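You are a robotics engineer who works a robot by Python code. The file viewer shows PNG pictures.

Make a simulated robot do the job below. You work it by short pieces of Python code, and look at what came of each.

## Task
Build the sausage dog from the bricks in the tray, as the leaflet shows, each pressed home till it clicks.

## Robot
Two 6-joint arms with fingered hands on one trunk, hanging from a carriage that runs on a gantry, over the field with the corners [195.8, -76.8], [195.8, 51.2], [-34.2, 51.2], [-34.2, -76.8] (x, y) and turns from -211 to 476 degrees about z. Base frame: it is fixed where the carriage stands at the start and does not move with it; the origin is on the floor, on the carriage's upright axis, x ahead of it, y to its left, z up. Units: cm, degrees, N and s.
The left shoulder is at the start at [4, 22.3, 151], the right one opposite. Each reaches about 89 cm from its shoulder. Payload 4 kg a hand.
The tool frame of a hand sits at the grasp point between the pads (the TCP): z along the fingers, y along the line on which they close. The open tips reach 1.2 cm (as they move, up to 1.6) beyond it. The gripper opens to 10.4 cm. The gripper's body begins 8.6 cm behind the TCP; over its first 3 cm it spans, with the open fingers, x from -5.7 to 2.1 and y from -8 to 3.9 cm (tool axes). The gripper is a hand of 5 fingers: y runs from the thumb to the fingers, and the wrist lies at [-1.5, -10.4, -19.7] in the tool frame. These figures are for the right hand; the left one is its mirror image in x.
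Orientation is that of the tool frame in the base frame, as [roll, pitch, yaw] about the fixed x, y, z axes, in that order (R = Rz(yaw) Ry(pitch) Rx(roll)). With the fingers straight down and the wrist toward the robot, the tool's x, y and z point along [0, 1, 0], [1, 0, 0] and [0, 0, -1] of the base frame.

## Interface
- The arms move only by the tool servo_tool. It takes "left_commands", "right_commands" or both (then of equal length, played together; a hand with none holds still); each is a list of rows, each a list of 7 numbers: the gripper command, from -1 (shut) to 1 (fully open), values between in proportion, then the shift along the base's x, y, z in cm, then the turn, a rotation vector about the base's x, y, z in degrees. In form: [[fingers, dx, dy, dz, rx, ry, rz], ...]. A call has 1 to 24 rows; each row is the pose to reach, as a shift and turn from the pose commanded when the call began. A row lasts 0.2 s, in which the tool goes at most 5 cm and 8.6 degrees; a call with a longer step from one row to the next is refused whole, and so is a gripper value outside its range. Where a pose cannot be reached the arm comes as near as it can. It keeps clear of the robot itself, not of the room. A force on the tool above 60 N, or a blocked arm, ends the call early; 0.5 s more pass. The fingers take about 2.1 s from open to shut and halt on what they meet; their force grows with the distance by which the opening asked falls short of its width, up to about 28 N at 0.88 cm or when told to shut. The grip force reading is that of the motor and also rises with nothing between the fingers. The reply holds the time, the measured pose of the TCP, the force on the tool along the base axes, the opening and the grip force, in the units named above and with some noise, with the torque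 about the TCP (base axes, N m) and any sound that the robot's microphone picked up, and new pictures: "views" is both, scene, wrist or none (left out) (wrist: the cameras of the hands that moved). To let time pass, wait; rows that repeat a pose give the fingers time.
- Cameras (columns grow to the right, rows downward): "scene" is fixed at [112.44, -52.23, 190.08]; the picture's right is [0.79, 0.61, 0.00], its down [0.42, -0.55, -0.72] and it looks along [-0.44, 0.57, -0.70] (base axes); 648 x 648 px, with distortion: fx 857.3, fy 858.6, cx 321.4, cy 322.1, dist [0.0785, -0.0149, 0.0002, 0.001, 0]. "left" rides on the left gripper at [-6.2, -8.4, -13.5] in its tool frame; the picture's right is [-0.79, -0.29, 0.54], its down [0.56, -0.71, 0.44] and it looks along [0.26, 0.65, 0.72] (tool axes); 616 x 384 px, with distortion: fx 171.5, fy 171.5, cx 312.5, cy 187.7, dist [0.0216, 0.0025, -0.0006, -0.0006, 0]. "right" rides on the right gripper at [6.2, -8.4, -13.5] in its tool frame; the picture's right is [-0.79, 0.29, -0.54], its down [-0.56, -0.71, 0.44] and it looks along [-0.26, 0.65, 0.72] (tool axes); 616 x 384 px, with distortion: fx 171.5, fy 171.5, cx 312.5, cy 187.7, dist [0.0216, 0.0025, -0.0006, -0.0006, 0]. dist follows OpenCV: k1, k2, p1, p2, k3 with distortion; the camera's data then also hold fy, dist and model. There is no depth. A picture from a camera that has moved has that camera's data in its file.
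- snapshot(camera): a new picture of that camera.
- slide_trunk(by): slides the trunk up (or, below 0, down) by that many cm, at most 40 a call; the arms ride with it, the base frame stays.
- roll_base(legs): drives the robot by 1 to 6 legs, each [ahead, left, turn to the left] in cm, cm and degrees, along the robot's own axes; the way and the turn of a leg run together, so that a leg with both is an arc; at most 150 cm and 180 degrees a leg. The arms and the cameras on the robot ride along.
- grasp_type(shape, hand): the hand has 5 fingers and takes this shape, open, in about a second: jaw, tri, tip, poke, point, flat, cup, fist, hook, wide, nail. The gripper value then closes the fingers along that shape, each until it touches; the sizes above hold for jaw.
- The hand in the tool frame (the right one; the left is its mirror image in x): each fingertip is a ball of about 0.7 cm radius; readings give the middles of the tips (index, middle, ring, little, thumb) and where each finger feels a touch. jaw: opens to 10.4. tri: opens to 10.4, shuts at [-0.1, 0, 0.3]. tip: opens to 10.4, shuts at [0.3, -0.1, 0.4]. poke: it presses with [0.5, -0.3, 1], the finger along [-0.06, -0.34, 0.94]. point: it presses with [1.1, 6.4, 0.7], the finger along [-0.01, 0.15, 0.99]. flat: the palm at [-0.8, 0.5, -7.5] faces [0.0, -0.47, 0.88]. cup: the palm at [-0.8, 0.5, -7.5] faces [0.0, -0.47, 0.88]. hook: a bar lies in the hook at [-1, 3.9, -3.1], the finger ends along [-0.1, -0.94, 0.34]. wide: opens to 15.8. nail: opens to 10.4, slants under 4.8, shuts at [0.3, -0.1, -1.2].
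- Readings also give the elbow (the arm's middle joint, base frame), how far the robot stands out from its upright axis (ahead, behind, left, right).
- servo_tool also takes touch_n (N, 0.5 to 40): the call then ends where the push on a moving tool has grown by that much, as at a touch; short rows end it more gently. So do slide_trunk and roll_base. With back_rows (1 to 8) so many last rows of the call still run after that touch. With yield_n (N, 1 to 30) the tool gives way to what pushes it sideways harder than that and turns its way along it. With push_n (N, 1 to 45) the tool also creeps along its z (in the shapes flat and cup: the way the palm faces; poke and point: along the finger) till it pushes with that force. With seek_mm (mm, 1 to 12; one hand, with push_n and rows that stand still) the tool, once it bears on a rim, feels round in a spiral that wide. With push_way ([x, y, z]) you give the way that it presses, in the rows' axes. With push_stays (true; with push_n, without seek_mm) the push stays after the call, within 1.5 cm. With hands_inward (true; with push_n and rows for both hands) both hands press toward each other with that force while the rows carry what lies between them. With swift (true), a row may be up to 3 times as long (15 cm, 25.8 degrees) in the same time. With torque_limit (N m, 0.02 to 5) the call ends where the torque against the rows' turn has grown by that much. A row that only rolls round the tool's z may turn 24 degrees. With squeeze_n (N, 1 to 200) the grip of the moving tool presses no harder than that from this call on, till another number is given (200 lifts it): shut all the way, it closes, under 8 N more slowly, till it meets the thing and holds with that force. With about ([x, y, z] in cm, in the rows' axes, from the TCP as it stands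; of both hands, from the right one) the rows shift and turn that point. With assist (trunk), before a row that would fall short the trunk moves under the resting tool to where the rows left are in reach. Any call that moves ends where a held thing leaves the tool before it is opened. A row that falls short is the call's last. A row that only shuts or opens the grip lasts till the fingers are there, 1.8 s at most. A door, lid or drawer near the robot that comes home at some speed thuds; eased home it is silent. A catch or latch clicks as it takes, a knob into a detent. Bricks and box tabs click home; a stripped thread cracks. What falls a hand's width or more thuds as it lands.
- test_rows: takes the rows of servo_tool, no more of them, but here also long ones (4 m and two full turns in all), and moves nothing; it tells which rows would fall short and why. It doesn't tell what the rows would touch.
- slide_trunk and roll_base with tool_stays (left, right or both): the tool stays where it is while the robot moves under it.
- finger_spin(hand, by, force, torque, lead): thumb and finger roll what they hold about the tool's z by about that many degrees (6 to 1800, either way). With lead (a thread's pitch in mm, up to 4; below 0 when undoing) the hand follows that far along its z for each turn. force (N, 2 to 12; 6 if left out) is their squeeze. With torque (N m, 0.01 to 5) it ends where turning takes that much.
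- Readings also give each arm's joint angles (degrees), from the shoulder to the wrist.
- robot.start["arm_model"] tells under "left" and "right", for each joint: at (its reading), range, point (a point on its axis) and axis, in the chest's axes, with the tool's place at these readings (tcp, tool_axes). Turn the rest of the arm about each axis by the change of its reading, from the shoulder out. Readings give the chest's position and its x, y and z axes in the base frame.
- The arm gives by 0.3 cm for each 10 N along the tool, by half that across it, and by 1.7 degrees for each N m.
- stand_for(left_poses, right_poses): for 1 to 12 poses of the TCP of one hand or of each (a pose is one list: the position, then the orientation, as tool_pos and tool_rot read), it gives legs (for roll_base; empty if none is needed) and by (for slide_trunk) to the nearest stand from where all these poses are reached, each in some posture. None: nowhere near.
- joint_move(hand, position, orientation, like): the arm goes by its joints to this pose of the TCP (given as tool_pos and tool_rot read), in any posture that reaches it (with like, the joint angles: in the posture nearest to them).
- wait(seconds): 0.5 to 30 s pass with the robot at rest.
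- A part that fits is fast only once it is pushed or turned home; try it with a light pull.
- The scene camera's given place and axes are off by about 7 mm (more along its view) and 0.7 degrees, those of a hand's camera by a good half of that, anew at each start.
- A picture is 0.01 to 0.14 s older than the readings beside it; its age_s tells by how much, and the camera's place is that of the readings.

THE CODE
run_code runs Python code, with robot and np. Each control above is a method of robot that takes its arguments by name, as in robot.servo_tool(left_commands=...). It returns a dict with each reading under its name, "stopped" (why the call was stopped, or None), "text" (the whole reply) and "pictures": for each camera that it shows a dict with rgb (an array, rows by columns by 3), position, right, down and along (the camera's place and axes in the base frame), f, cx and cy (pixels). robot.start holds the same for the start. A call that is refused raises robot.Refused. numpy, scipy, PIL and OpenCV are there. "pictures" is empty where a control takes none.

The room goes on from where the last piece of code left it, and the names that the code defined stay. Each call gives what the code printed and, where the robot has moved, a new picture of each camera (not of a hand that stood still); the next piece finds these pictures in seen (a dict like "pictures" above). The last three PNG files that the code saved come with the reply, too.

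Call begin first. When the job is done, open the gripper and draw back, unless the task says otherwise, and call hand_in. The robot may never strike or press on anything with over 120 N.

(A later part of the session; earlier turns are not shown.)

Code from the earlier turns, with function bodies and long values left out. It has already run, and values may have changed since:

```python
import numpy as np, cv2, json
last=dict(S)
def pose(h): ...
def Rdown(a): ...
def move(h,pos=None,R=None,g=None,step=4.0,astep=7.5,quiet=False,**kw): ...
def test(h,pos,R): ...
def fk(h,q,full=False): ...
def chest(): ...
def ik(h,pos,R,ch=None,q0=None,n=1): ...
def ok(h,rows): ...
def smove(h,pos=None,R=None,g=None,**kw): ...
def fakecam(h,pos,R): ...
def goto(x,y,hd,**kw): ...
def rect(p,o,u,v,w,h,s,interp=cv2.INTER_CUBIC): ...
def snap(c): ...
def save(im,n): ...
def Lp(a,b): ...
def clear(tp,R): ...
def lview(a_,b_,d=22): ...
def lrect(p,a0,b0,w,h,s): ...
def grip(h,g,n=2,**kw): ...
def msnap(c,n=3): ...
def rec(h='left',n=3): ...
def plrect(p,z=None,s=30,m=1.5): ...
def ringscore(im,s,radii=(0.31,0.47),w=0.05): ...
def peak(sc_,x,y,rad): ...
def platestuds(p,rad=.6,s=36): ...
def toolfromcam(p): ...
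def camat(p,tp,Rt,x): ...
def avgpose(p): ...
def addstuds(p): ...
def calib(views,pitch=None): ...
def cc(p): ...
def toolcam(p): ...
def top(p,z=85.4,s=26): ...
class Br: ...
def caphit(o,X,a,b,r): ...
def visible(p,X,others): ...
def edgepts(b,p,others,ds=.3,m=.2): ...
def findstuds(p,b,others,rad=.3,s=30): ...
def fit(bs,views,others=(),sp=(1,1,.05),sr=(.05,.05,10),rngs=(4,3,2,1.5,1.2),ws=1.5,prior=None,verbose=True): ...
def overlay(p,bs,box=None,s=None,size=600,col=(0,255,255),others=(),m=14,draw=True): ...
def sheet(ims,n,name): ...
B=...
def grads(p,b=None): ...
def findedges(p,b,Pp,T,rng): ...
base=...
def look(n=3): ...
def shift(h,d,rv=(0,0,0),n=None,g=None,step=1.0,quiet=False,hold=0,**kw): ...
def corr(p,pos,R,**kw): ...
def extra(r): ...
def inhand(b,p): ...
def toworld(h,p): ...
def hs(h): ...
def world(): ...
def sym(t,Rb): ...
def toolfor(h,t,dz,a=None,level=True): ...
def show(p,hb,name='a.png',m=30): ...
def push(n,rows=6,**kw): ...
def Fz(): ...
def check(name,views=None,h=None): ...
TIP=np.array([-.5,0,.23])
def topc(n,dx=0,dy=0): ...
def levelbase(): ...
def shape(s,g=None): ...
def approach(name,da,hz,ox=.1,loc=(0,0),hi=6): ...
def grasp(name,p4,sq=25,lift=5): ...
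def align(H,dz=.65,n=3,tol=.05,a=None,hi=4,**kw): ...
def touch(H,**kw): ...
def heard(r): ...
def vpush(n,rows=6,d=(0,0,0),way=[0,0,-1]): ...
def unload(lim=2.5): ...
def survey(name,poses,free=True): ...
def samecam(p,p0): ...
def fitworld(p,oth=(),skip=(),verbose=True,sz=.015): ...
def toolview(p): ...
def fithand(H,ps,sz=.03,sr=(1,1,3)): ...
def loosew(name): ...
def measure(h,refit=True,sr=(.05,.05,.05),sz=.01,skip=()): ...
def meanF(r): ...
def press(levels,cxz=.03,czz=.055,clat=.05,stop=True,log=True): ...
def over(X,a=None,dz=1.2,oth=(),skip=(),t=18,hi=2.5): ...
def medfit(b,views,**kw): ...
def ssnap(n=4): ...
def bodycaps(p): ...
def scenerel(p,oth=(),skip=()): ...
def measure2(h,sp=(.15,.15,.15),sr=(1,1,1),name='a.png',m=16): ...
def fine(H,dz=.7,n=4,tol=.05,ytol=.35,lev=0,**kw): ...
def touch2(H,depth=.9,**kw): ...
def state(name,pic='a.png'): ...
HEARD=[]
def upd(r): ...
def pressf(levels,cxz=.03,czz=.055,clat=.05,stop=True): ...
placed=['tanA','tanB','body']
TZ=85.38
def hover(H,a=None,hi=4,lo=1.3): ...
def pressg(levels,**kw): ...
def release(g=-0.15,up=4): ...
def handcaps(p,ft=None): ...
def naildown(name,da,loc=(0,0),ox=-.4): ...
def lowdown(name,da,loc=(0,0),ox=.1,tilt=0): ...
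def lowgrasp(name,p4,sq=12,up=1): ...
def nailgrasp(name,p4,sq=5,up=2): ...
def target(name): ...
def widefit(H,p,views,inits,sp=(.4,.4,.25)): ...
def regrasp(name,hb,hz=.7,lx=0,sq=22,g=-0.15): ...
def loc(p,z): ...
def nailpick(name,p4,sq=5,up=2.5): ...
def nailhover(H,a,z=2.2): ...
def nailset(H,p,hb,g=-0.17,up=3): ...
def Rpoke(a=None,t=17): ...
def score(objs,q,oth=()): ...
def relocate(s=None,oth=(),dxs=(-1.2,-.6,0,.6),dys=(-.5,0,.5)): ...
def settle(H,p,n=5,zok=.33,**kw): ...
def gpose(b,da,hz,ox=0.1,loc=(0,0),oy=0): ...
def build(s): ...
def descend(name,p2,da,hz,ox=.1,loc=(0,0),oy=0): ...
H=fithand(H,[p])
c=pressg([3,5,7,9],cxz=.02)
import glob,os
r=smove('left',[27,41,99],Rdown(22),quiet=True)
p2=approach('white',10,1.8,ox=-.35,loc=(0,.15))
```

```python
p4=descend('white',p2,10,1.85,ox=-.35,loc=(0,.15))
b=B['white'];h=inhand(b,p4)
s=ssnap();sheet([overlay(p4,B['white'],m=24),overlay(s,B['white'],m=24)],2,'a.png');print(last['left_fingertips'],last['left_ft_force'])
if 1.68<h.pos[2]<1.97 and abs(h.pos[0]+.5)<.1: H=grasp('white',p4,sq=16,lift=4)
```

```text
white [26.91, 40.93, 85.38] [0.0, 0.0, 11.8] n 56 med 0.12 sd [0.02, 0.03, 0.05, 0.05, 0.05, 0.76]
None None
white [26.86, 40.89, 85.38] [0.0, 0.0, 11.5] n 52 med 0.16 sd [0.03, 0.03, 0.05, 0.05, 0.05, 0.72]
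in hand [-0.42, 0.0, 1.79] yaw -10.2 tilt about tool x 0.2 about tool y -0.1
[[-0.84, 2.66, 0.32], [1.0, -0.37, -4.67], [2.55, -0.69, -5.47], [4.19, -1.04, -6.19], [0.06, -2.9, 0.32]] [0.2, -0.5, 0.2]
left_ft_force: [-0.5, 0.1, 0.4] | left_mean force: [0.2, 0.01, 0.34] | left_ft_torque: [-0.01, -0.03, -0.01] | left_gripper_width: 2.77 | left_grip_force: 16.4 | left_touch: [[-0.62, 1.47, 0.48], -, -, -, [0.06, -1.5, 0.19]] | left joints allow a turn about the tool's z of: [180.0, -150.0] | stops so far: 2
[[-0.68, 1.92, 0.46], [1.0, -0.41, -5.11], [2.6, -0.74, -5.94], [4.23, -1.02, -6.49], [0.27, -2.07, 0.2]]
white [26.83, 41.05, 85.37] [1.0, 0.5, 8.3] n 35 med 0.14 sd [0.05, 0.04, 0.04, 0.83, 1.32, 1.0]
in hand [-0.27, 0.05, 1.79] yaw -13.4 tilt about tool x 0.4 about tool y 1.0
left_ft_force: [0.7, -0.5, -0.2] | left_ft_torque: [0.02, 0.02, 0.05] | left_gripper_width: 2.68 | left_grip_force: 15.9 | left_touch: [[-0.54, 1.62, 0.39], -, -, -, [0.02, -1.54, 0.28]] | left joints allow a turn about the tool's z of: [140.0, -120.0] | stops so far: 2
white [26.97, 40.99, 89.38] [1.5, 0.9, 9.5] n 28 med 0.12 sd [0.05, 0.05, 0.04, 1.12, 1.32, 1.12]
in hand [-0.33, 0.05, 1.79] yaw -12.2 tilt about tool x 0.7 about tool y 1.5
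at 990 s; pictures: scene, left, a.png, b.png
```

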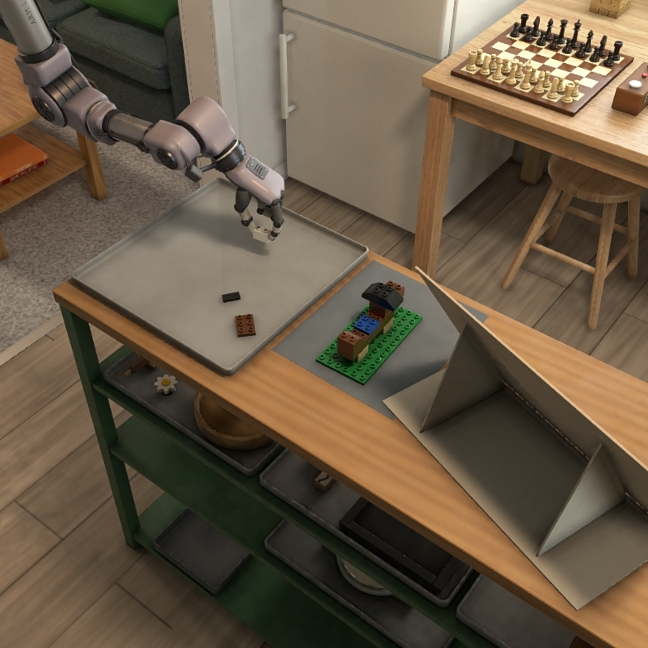

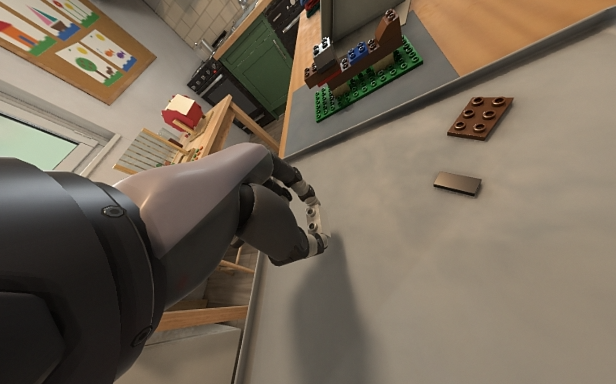

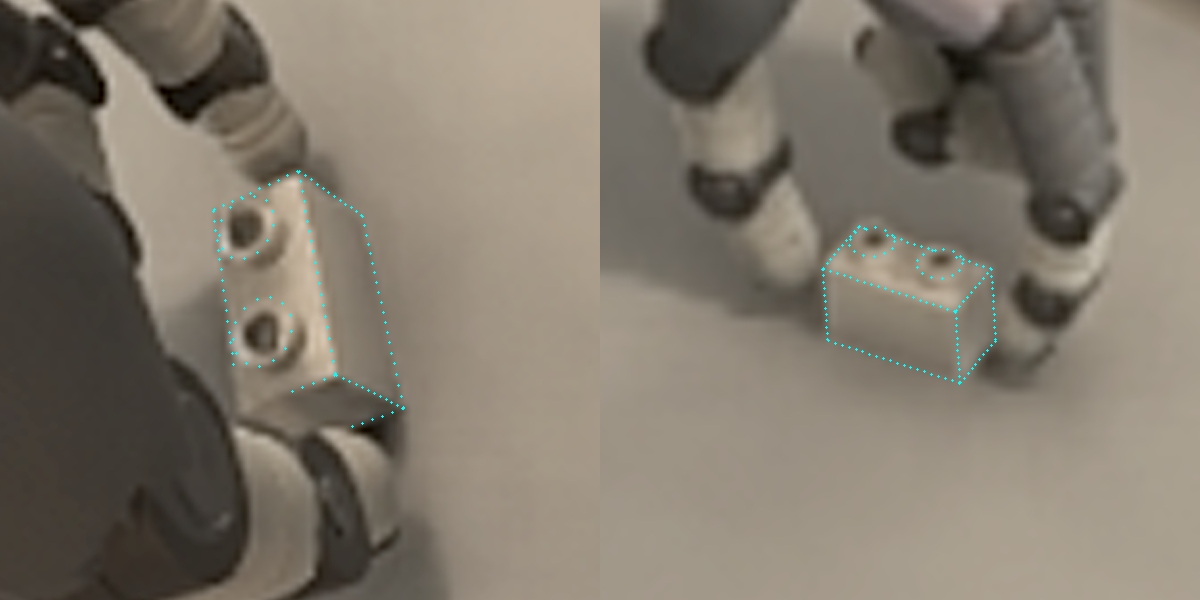

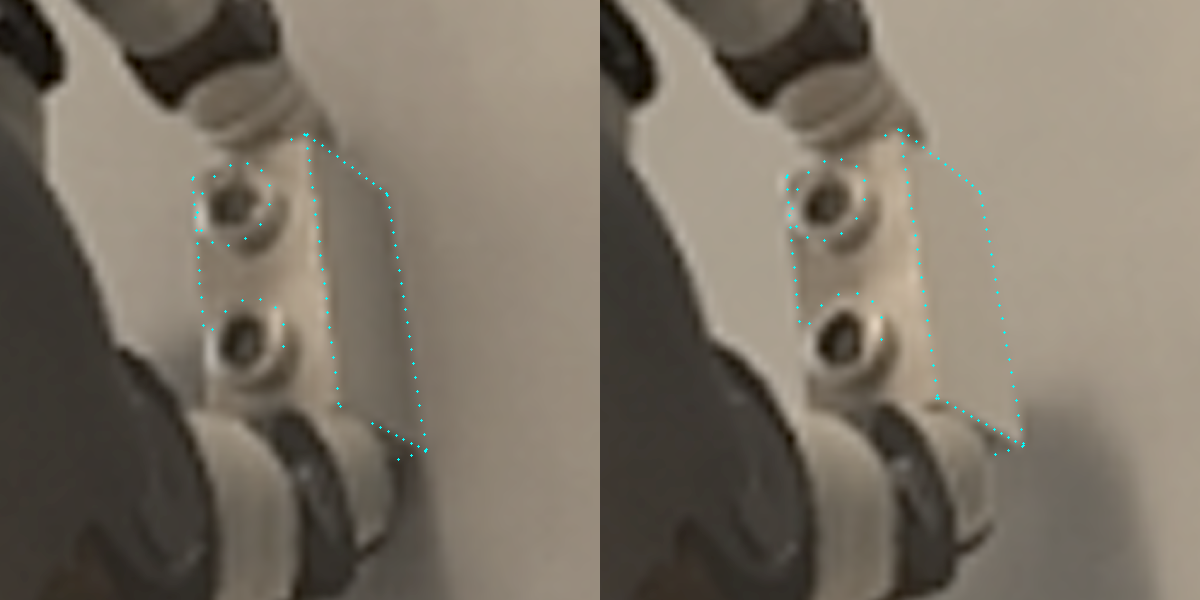

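```python
tp,Rt=pose('left');r=shift('left',[0,0,101-tp[2]],step=2,quiet=True)
goto(-3,2,0)
p=look();H=fithand(H,[p])
p,hb,h2=hover(H,a=15,hi=4.5,lo=2.8)
```

```text
[-3.42, 2.0, -0.4] [59.7, 9.4, 44.0, 33.3]
in hand [-0.37, 0.05, 1.79] yaw -10.4 tilt about tool x 0.8 about tool y 1.4 [0.02 0.04 0.03 0.91 0.7  0.81]
base [55.72, 35.47, 84.83] [0.0, -0.0, 92.8] n 699 med 0.31 sd [0.01, 0.01, 0.01, 0.05, 0.04, 0.06]
in hand [-0.33, 0.08, 1.92] yaw -10.3 tilt about tool x 0.9 about tool y 1.0 | off [0.01 0.06 2.73] rot [ 1.  -0.8  0.2] sd [0.03 0.03 0.05 0.73 0.89 0.72] F [1.0, -0.6, -0.2] plate [55.73 35.44 84.84] 92.8
at 998 s; pictures: scene, right, left, a.png
```

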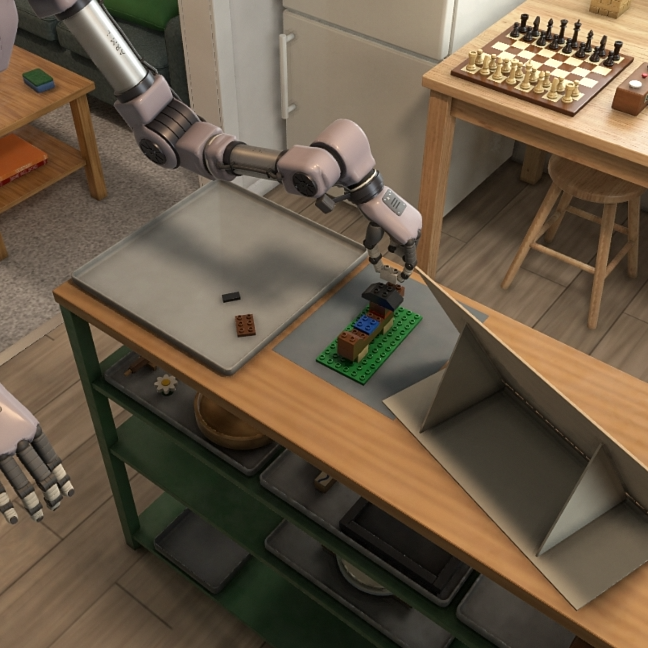

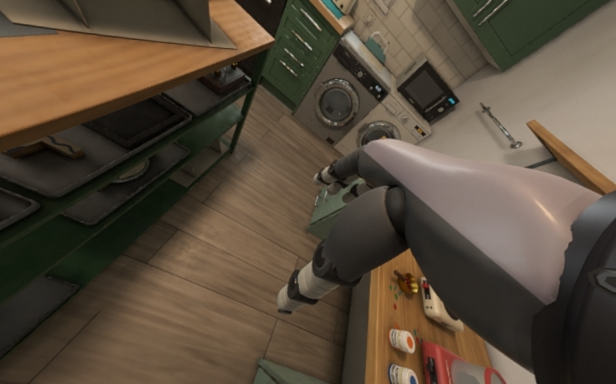

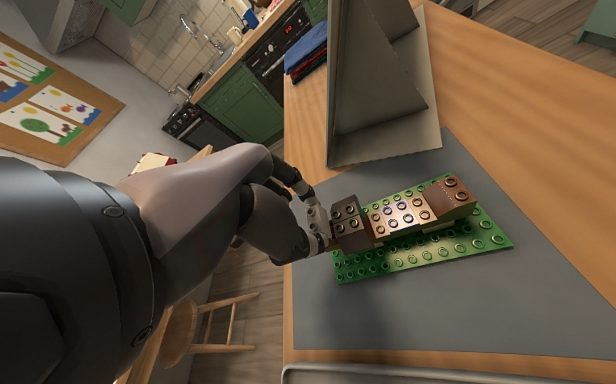

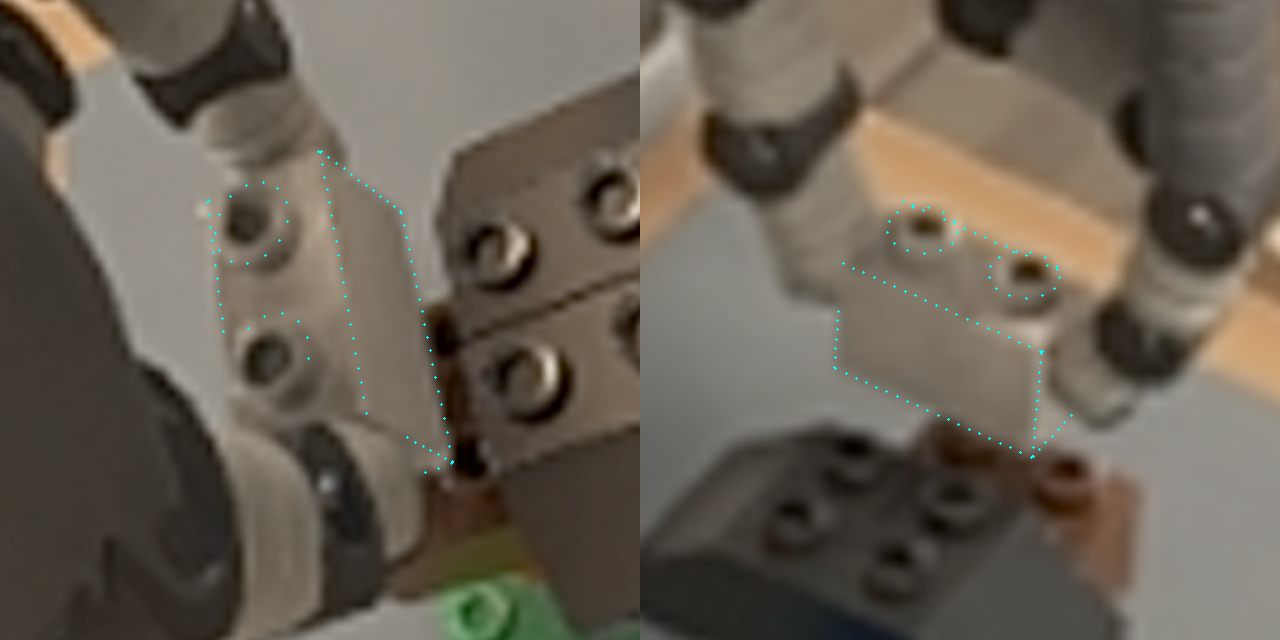

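```python
e=p['e'];d=base.R@(np.array([.25,0,2.7])-e);d[2]=0
r=shift('left',d,quiet=True)
r=shift('left',[0,0,-1.95],step=.25,touch_n=2.5,quiet=True);extra(r)
p,hb,h2=measure2(H)
```

```text
left_ft_force: [0.5, 0.5, 0.3] | left_ft_torque: [-0.01, -0.02, -0.03] | left_gripper_width: 2.68 | left_grip_force: 15.9 | left_touch: [[-0.65, 1.65, 0.39], -, -, -, [-0.11, -1.53, 0.24]] | left joints allow a turn about the tool's z of: [90.0, -110.0] | stops so far: 2
in hand [-0.27, 0.08, 1.97] yaw -10.6 tilt about tool x 0.9 about tool y 0.9 | off [ 0.31 -0.04  0.61] rot [ 1.  -0.8 -0.1] sd [0.04 0.04 0.05 0.85 0.9  0.7 ] F [-0.4, 0.5, -0.1] plate [55.74 35.5  84.84] 92.9
at 1001 s; pictures: scene, left, a.png
```

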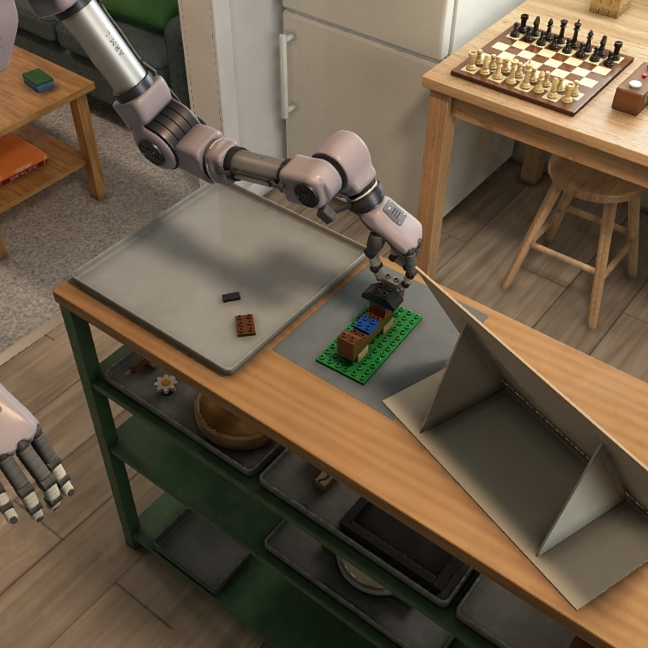

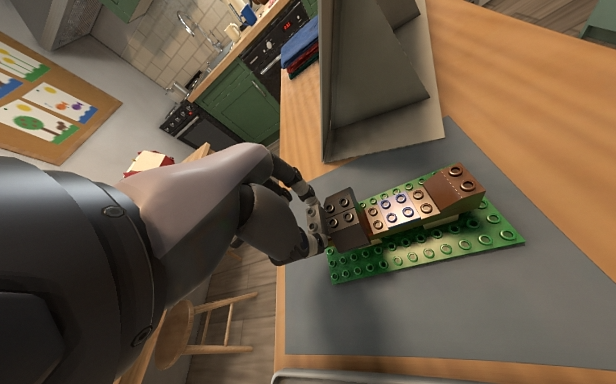

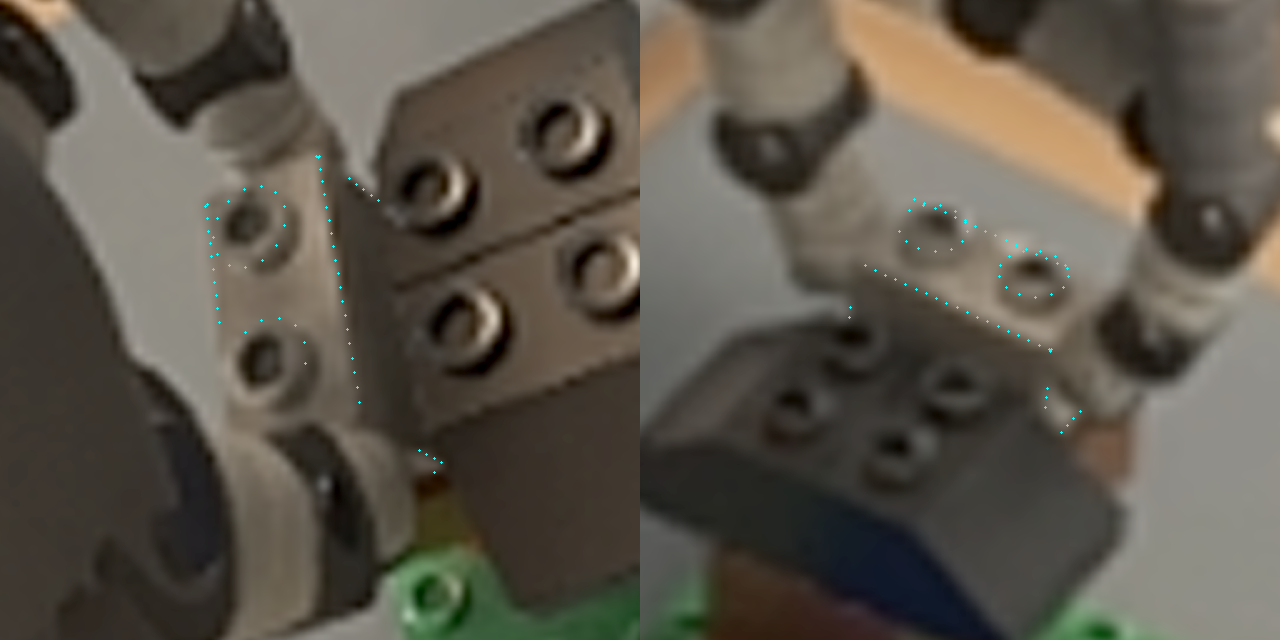

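```python
r=shift('left',base.R@np.array([-.28,0.0,0.05]),n=3,quiet=True,touch_n=2.5);extra(r)
p,hb,h2=measure2(H,name='b.png')
p,hb,h2=touch2(H,depth=.85)
```

```text
left_ft_force: [0.2, -1.0, 0.5] | left_ft_torque: [-0.01, 0.01, 0.0] | left_gripper_width: 2.68 | left_grip_force: 15.4 | left_touch: [[-0.56, 1.52, 0.39], -, -, -, [-0.14, -1.51, 0.28]] | left joints allow a turn about the tool's z of: [90.0, -110.0] | stops so far: 2
in hand [-0.29, 0.09, 1.93] yaw -10.7 tilt about tool x 0.8 about tool y 1.1 | off [ 0.11 -0.05  0.76] rot [ 1.  -0.9 -0.3] sd [0.04 0.05 0.06 0.89 0.89 0.79] F [-1.0, -0.1, 0.2] plate [55.76 35.42 84.85] 92.9
[] [[-0.7, 1.63, 0.41], None, None, None, [-0.12, -1.59, 0.31]]
in hand [-0.31, 0.02, 1.9] yaw -10.4 tilt about tool x 0.8 about tool y 1.0 | off [0.09 0.03 0.24] rot [ 0.9 -0.8 -0.1] sd [0.06 0.05 0.07 0.91 0.91 0.83] F [-0.6, -0.5, 0.5] plate [55.65 35.38 84.84] 93.1
at 1005 s; pictures: scene, left, b.png, a.png
```

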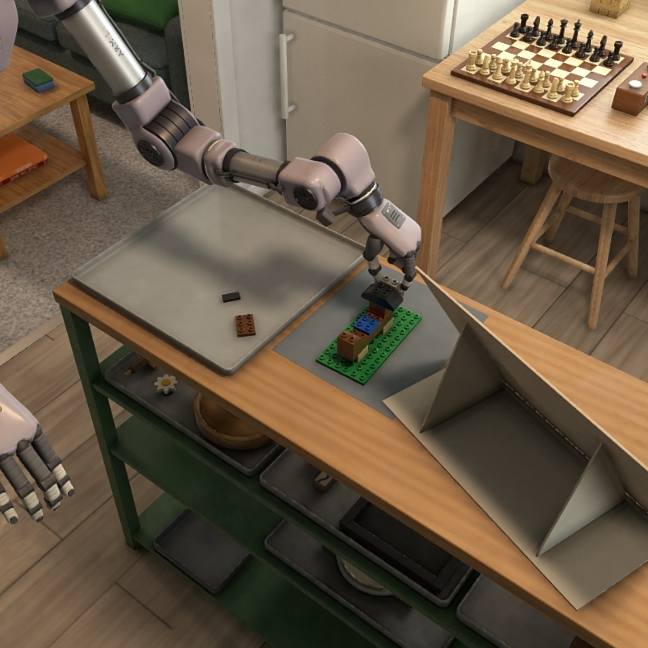

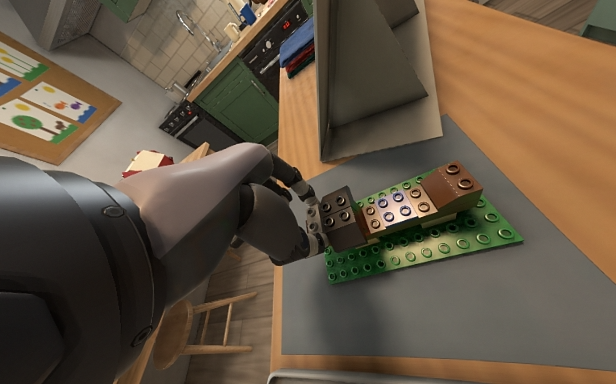

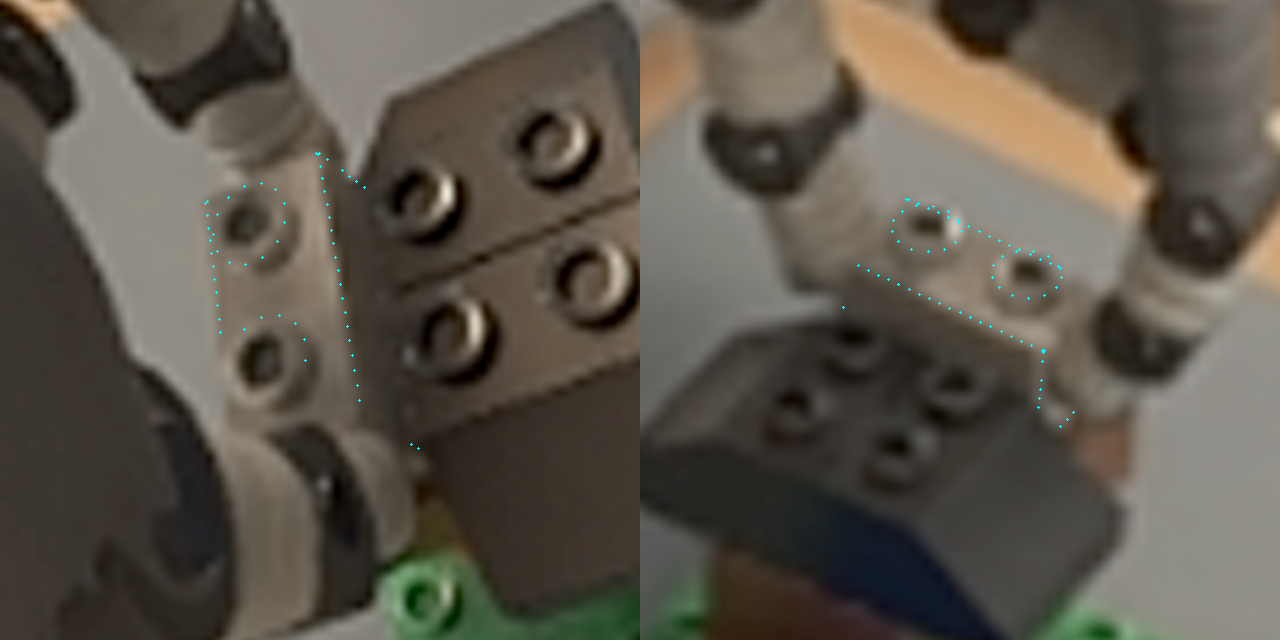

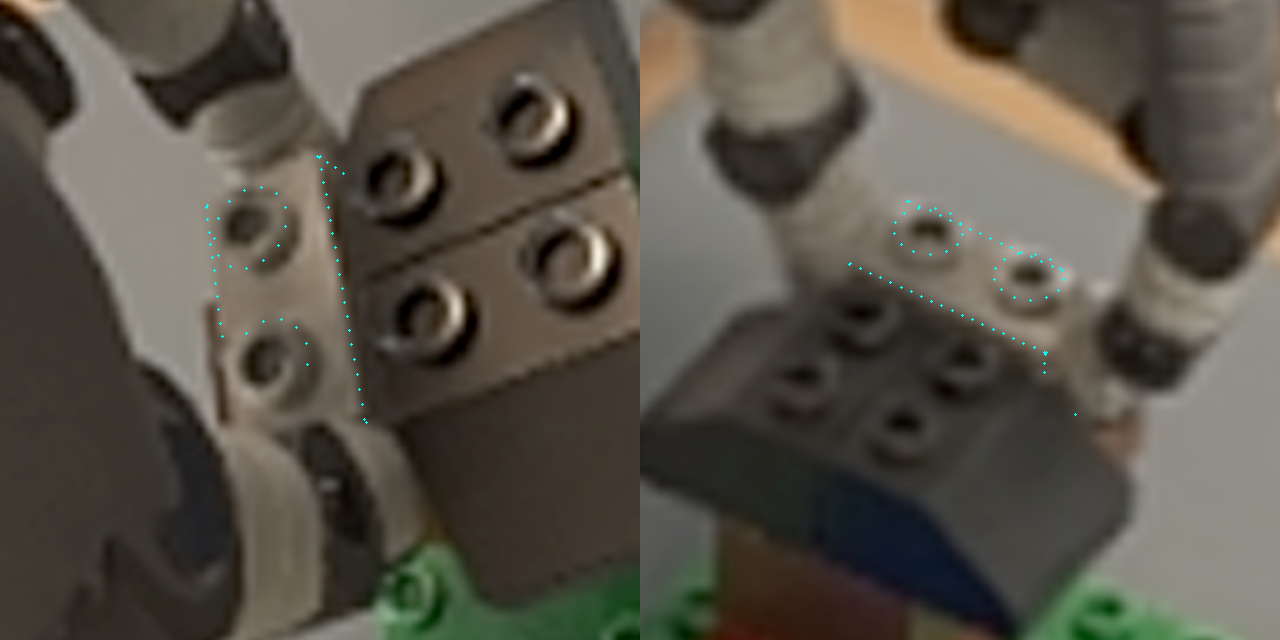

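```python
c=pressg([3,5,7,8],cxz=.02);print(c,HEARD[-2:])
p,hb,h2=measure2(H)
```

```text
3 pos [55.29, 41.39, 94.07] F [0.5 0.9 1.7] T [-0.03, 0.0, 0.03] w 2.69 []
5 pos [55.2, 41.24, 93.89] F [0.7 0.4 3.7] T [-0.05, -0.03, -0.01] w 2.69 []
>>> 1010.4 heard: click
7 pos [55.3, 41.22, 93.67] F [-0.2 -0.2  4.5] T [-0.01, 0.04, 0.05] w 2.68 ['heard: click']
True [(965.7, 'heard: click'), (1010.4, 'heard: click')]
in hand [-0.25, 0.07, 1.92] yaw -10.2 tilt about tool x 0.7 about tool y 1.1 | off [ 0.06  0.01 -0.13] rot [ 0.8 -0.9  0.2] sd [0.15 0.06 0.08 0.91 0.93 0.81] F [-0.6, -0.2, 4.7] plate [55.67 35.34 84.85] 93.1
at 1011 s; pictures: scene, left, a.png
```

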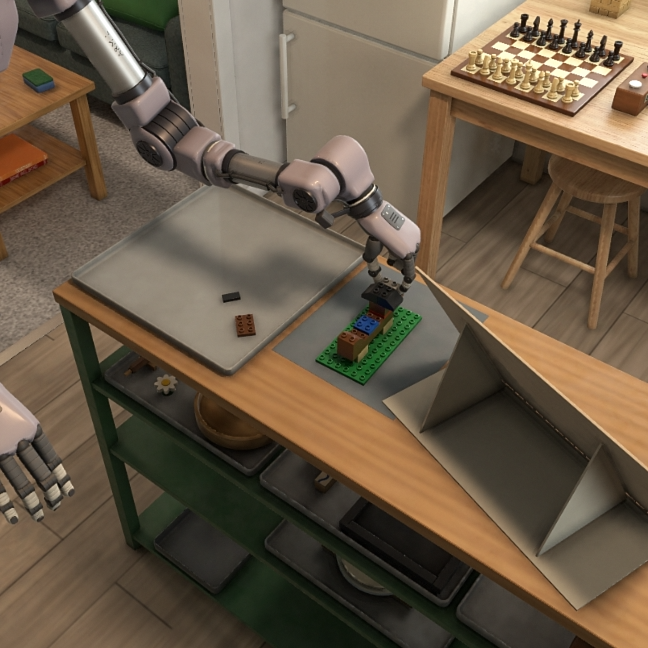

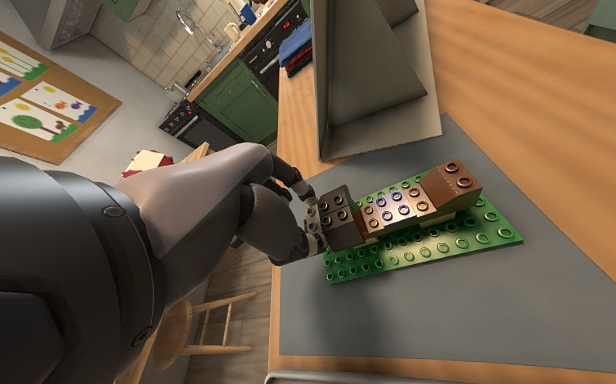

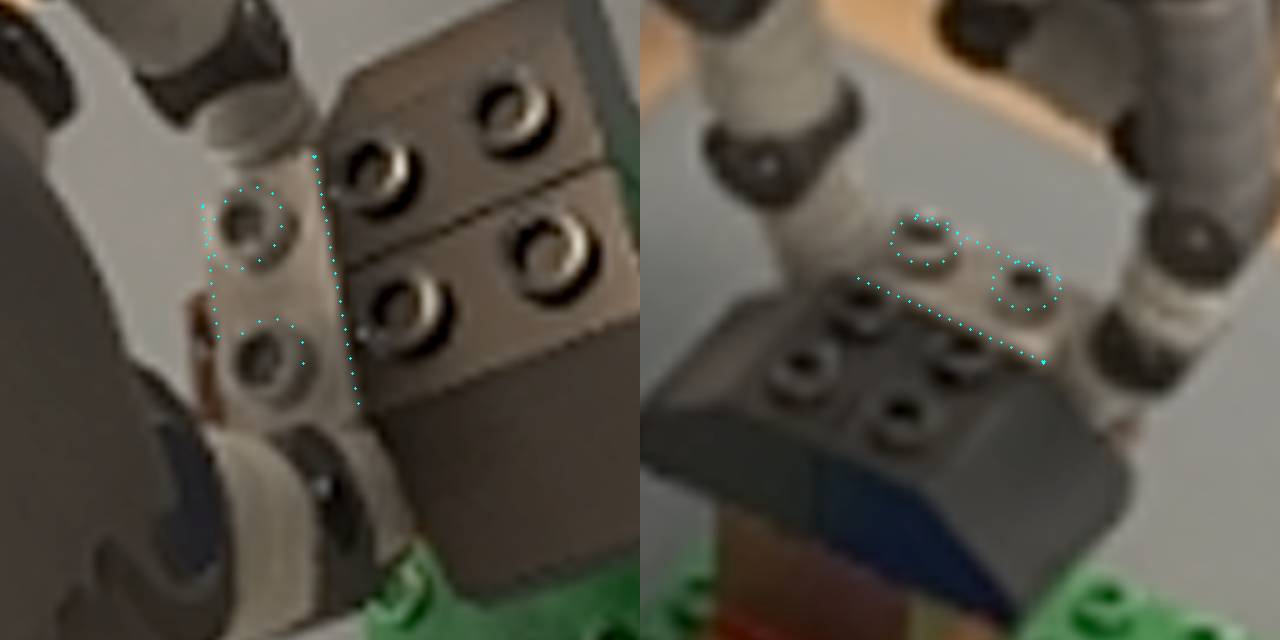

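```python
release(-.27,up=5);placed.append('white')
p,hb=state('white')
print(TIP)
```

```text
white off [ 0.08 -0.01 -0.05] rot [ 0.1 -2.1 -0.2] sd [0.03 0.05 0.04 1.46 1.06 0.93] plate [55.58 35.31 84.84] 93.5
[-0.5   0.    0.23]
at 1019 s; pictures: scene, left, a.png
```

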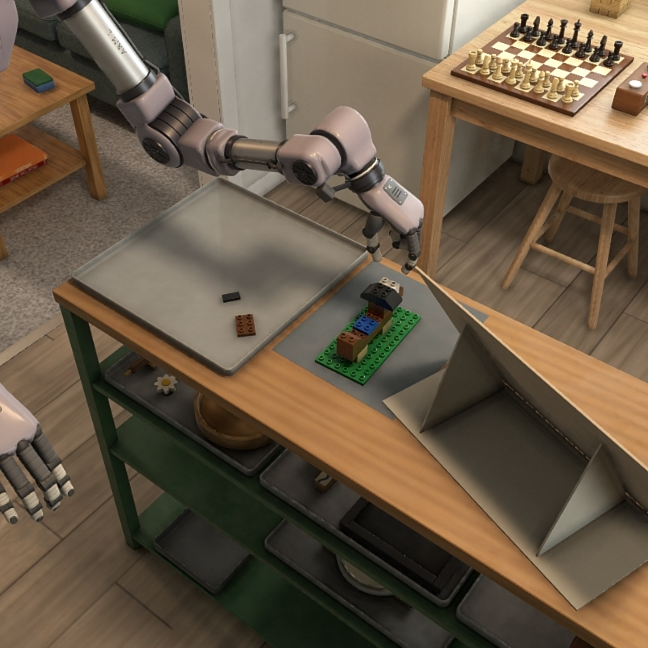

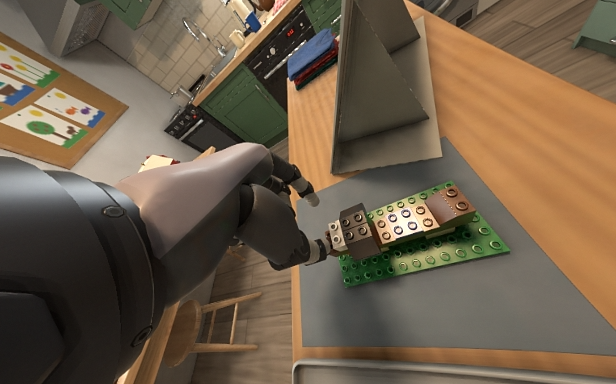

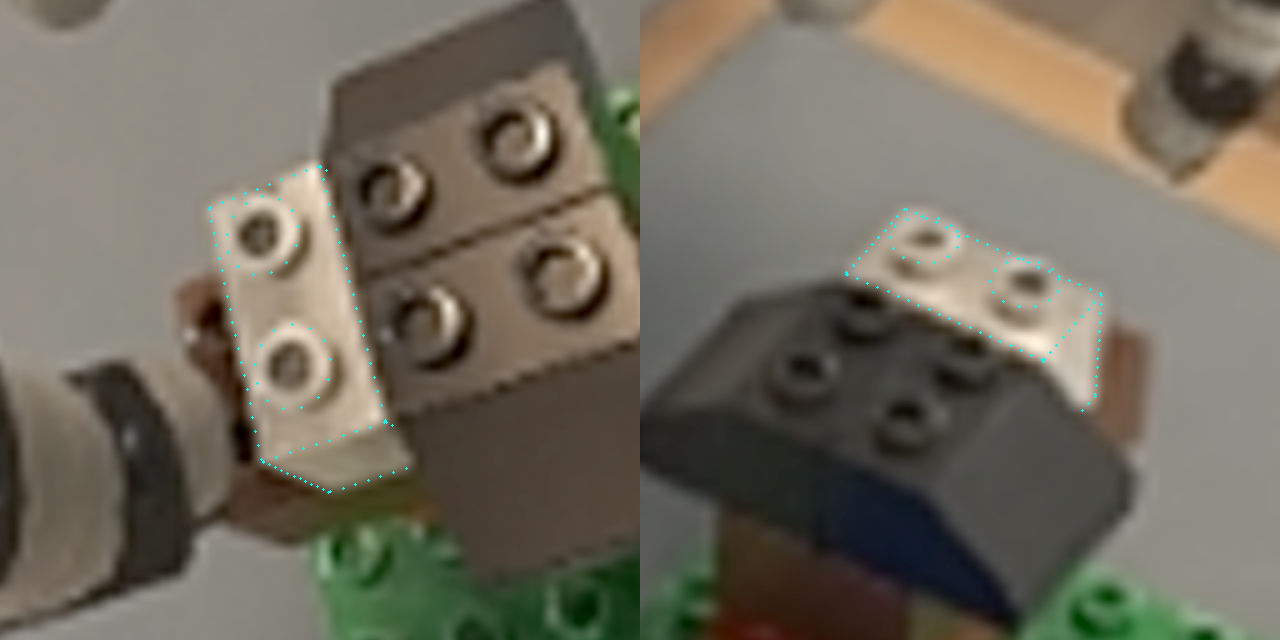

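```python
r=shift('left',[0,0,2],quiet=True)
goto(-20,-12,0)
shape('nail',-0.17)
b=B['tile'];b.pos[2]=TZ
pos,R=gpose(b,7,5,-.15)
r=smove('left',pos+[0,0,8],R,quiet=True);r=smove('left',pos,R,quiet=True);extra(r)
p=look();fit(b,[p],sp=(1,1,.05));s=ssnap()
sheet([overlay(p,b,m=24),overlay(s,b,m=24)],2,'a.png');print(last['left_fingertips'])
```

```text
[-20.31, -11.96, -0.5] [63.4, 9.4, 46.0, 33.3]
left_ft_force: [0.5, 0.2, -0.2] | left_ft_torque: [0.0, -0.01, 0.0] | left_gripper_width: 4.18 | left_grip_force: 0.0 | left joints allow a turn about the tool's z of: [170.0, -100.0] | stops so far: 2
tile [30.33, 28.16, 85.37] [0.0, 0.0, 54.8] n 49 med 0.07 sd [0.02, 0.03, 0.05, 0.05, 0.05, 0.99]
[[-0.82, 2.82, -1.2], [0.95, -0.43, -4.63], [2.56, -0.7, -5.46], [4.17, -0.94, -6.21], [0.0, -2.84, -1.31]]
at 1028 s; pictures: scene, right, left, a.png
```

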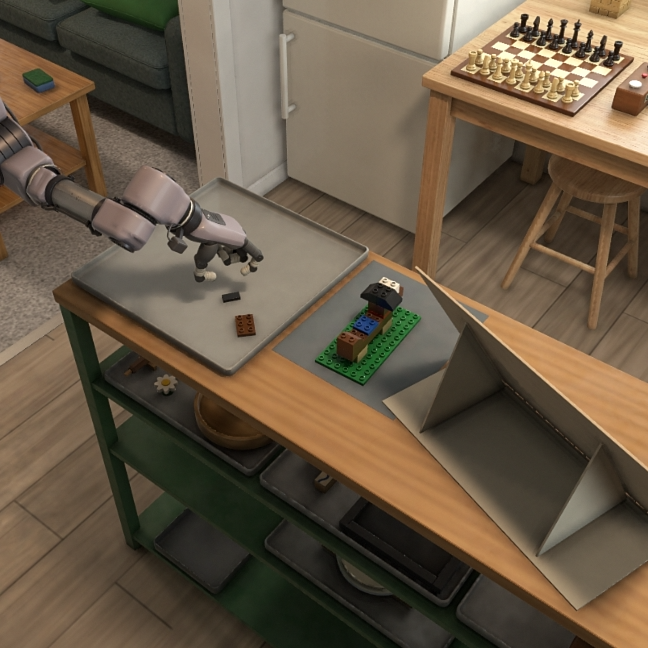

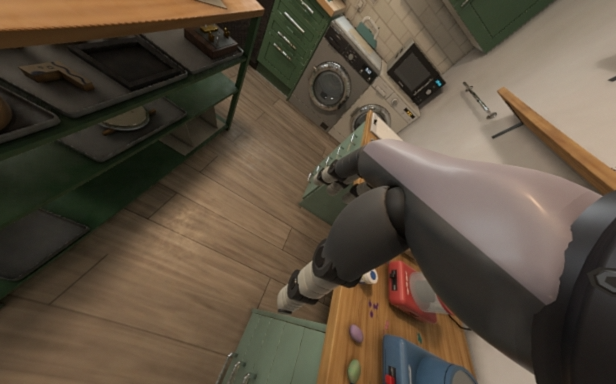

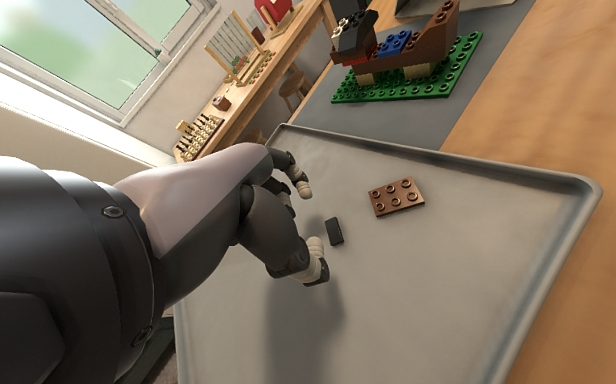

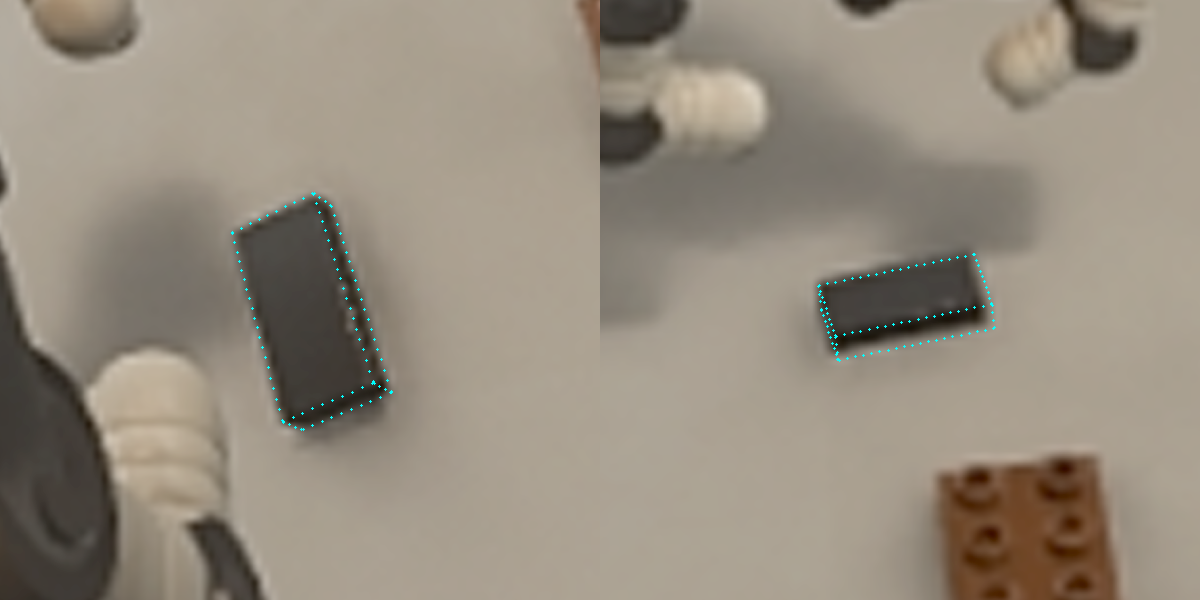

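```python
p4=naildown('tile',9,ox=-.25)
```

```text
tile [30.32, 28.15, 85.37] [0.0, 0.0, 55.0] n 49 med 0.07 sd [0.02, 0.03, 0.05, 0.05, 0.05, 0.95]
tile [30.33, 28.2, 85.38] [0.0, 0.0, 55.7] n 45 med 0.21 sd [0.02, 0.03, 0.03, 0.05, 0.05, 0.96]
left pos [30.33, 28.27, 84.97] rot [-179.8, 0.1, 154.6] F [-0.2, -0.5, 0.5] w 4.18 gf 0.0 q [11.9, 5.3, 0.0, 69.9, -30.1, -67.5, 73.0]
left_ft_force: [-0.2, -0.5, 0.5] | left_ft_torque: [0.03, -0.06, 0.02] | left_gripper_width: 4.18 | left_grip_force: 0.0 | left_touch: [[-1.21, 2.31, -0.57], -, -, -, -] | left joints allow a turn about the tool's z of: [150.0, -70.0] | stops so far: 2 | stopped in row 10 (left hand): the force on the tool changed by as much as was asked; the commanded pose now lies on the row's line, as far along as the tool got
tile [30.33, 28.14, 85.38] [0.0, 0.0, 54.9] n 43 med 0.27 sd [0.02, 0.03, 0.02, 0.05, 0.05, 1.08]
in hand [-0.12, -0.11, -0.37] yaw -9.7 tilt about tool x -0.1 about tool y 0.1 [[-0.79, 2.72, -1.24], [0.95, -0.43, -4.63], [2.56, -0.7, -5.46], [4.17, -0.94, -6.21], [0.0, -2.84, -1.31]]
at 1035 s; pictures: scene, left, a.png
```

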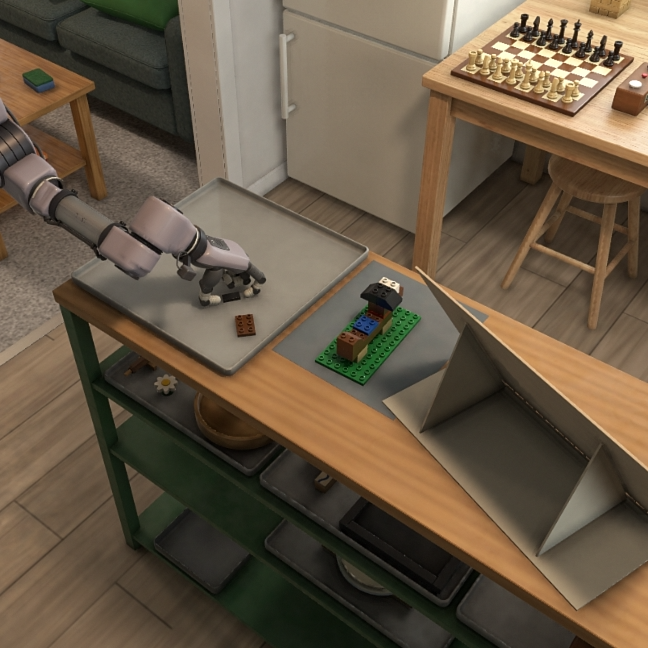

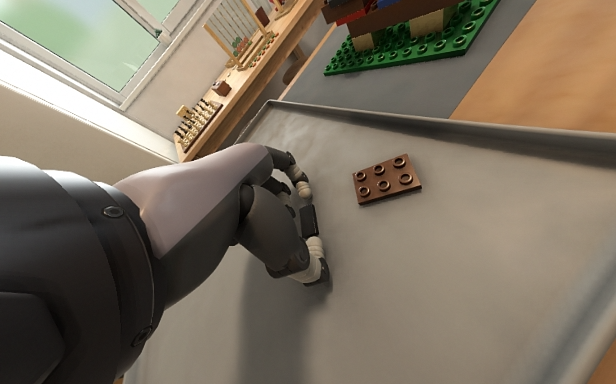

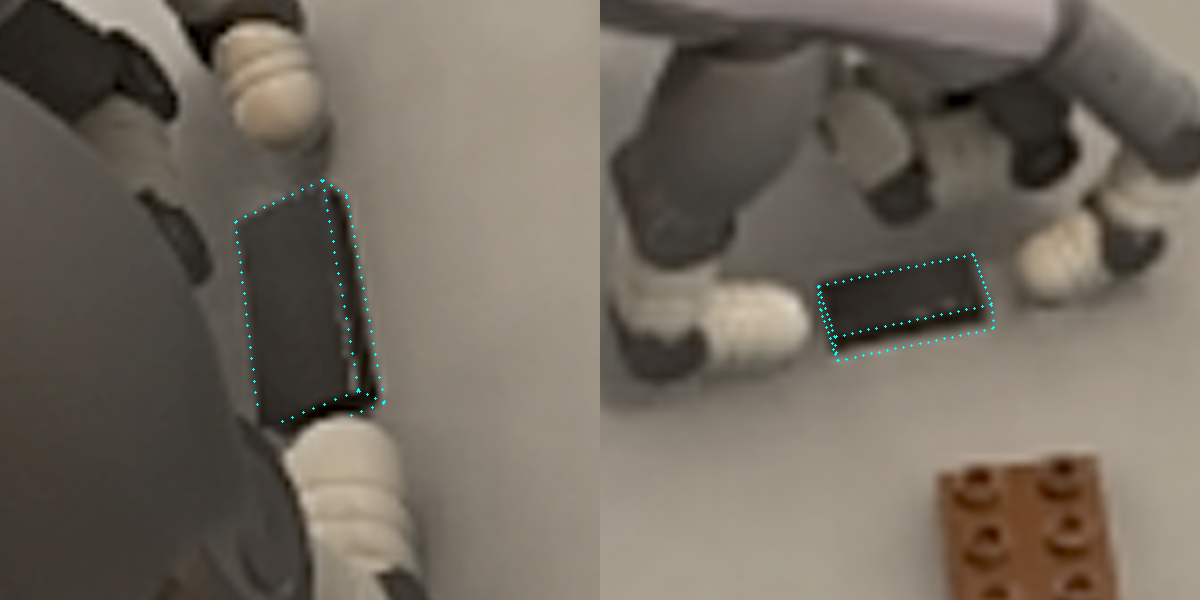

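```python
tp,Rt=pose('left')
r=shift('left',Rt[:,0]*.2+[0,0,.3],quiet=True)
r=shift('left',[0,0,-.7],n=8,touch_n=2.5,quiet=True)
b=B['tile'];p4=look();b.pos[2]=TZ;fit(b,[p4],sp=(.3,.3,.02),rngs=(2,1.2));h=inhand(b,p4);print(hs(h),last['left_fingertips'])
s=ssnap();sheet([overlay(p4,b,m=24),overlay(s,b,m=24)],2,'a.png')
if -.42<h.pos[0]<-.2:
    H,held=nailpick('tile',p4,sq=5,up=1.6);print(held,hs(H),last['left_fingertips'])
    s=ssnap();p=look();sheet([overlay(s,toworld(H,p),m=24),overlay(s,toworld(H,p),m=24,draw=False)],2,'c.png')
```

```text
tile [30.33, 28.16, 85.38] [0.0, 0.0, 55.7] n 46 med 0.25 sd [0.02, 0.03, 0.02, 0.05, 0.05, 0.86]
in hand [-0.34, -0.16, -0.38] yaw -8.9 tilt about tool x -0.1 about tool y 0.1 [[-0.83, 2.82, -1.14], [0.95, -0.43, -4.63], [2.56, -0.7, -5.46], [4.17, -0.94, -6.21], [0.0, -2.84, -1.31]]
[[-0.68, 1.47, -1.05], None, None, None, [-0.12, -1.67, -1.07]] 2.75
[[-0.59, 1.42, -0.85], None, None, None, [-0.14, -1.67, -0.61]] 2.66 5.3
0.87 in hand [-0.31, -0.08, -0.14] yaw -11.9 tilt about tool x -4.4 about tool y -6.3
0.78 in hand [-0.24, 0.01, -0.2] yaw -6.9 tilt about tool x -3.5 about tool y 21.1
0.86 in hand [-0.31, -0.09, -0.15] yaw -11.6 tilt about tool x -4.0 about tool y -6.2
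True in hand [-0.31, -0.08, -0.14] yaw -11.9 tilt about tool x -4.4 about tool y -6.3 [[-0.79, 1.87, -1.19], [1.03, -0.23, -5.67], [2.76, -0.53, -6.39], [4.17, -0.9, -6.94], [0.01, -2.18, -1.35]]
at 1042 s; pictures: scene, left, a.png, b.png, c.png
```

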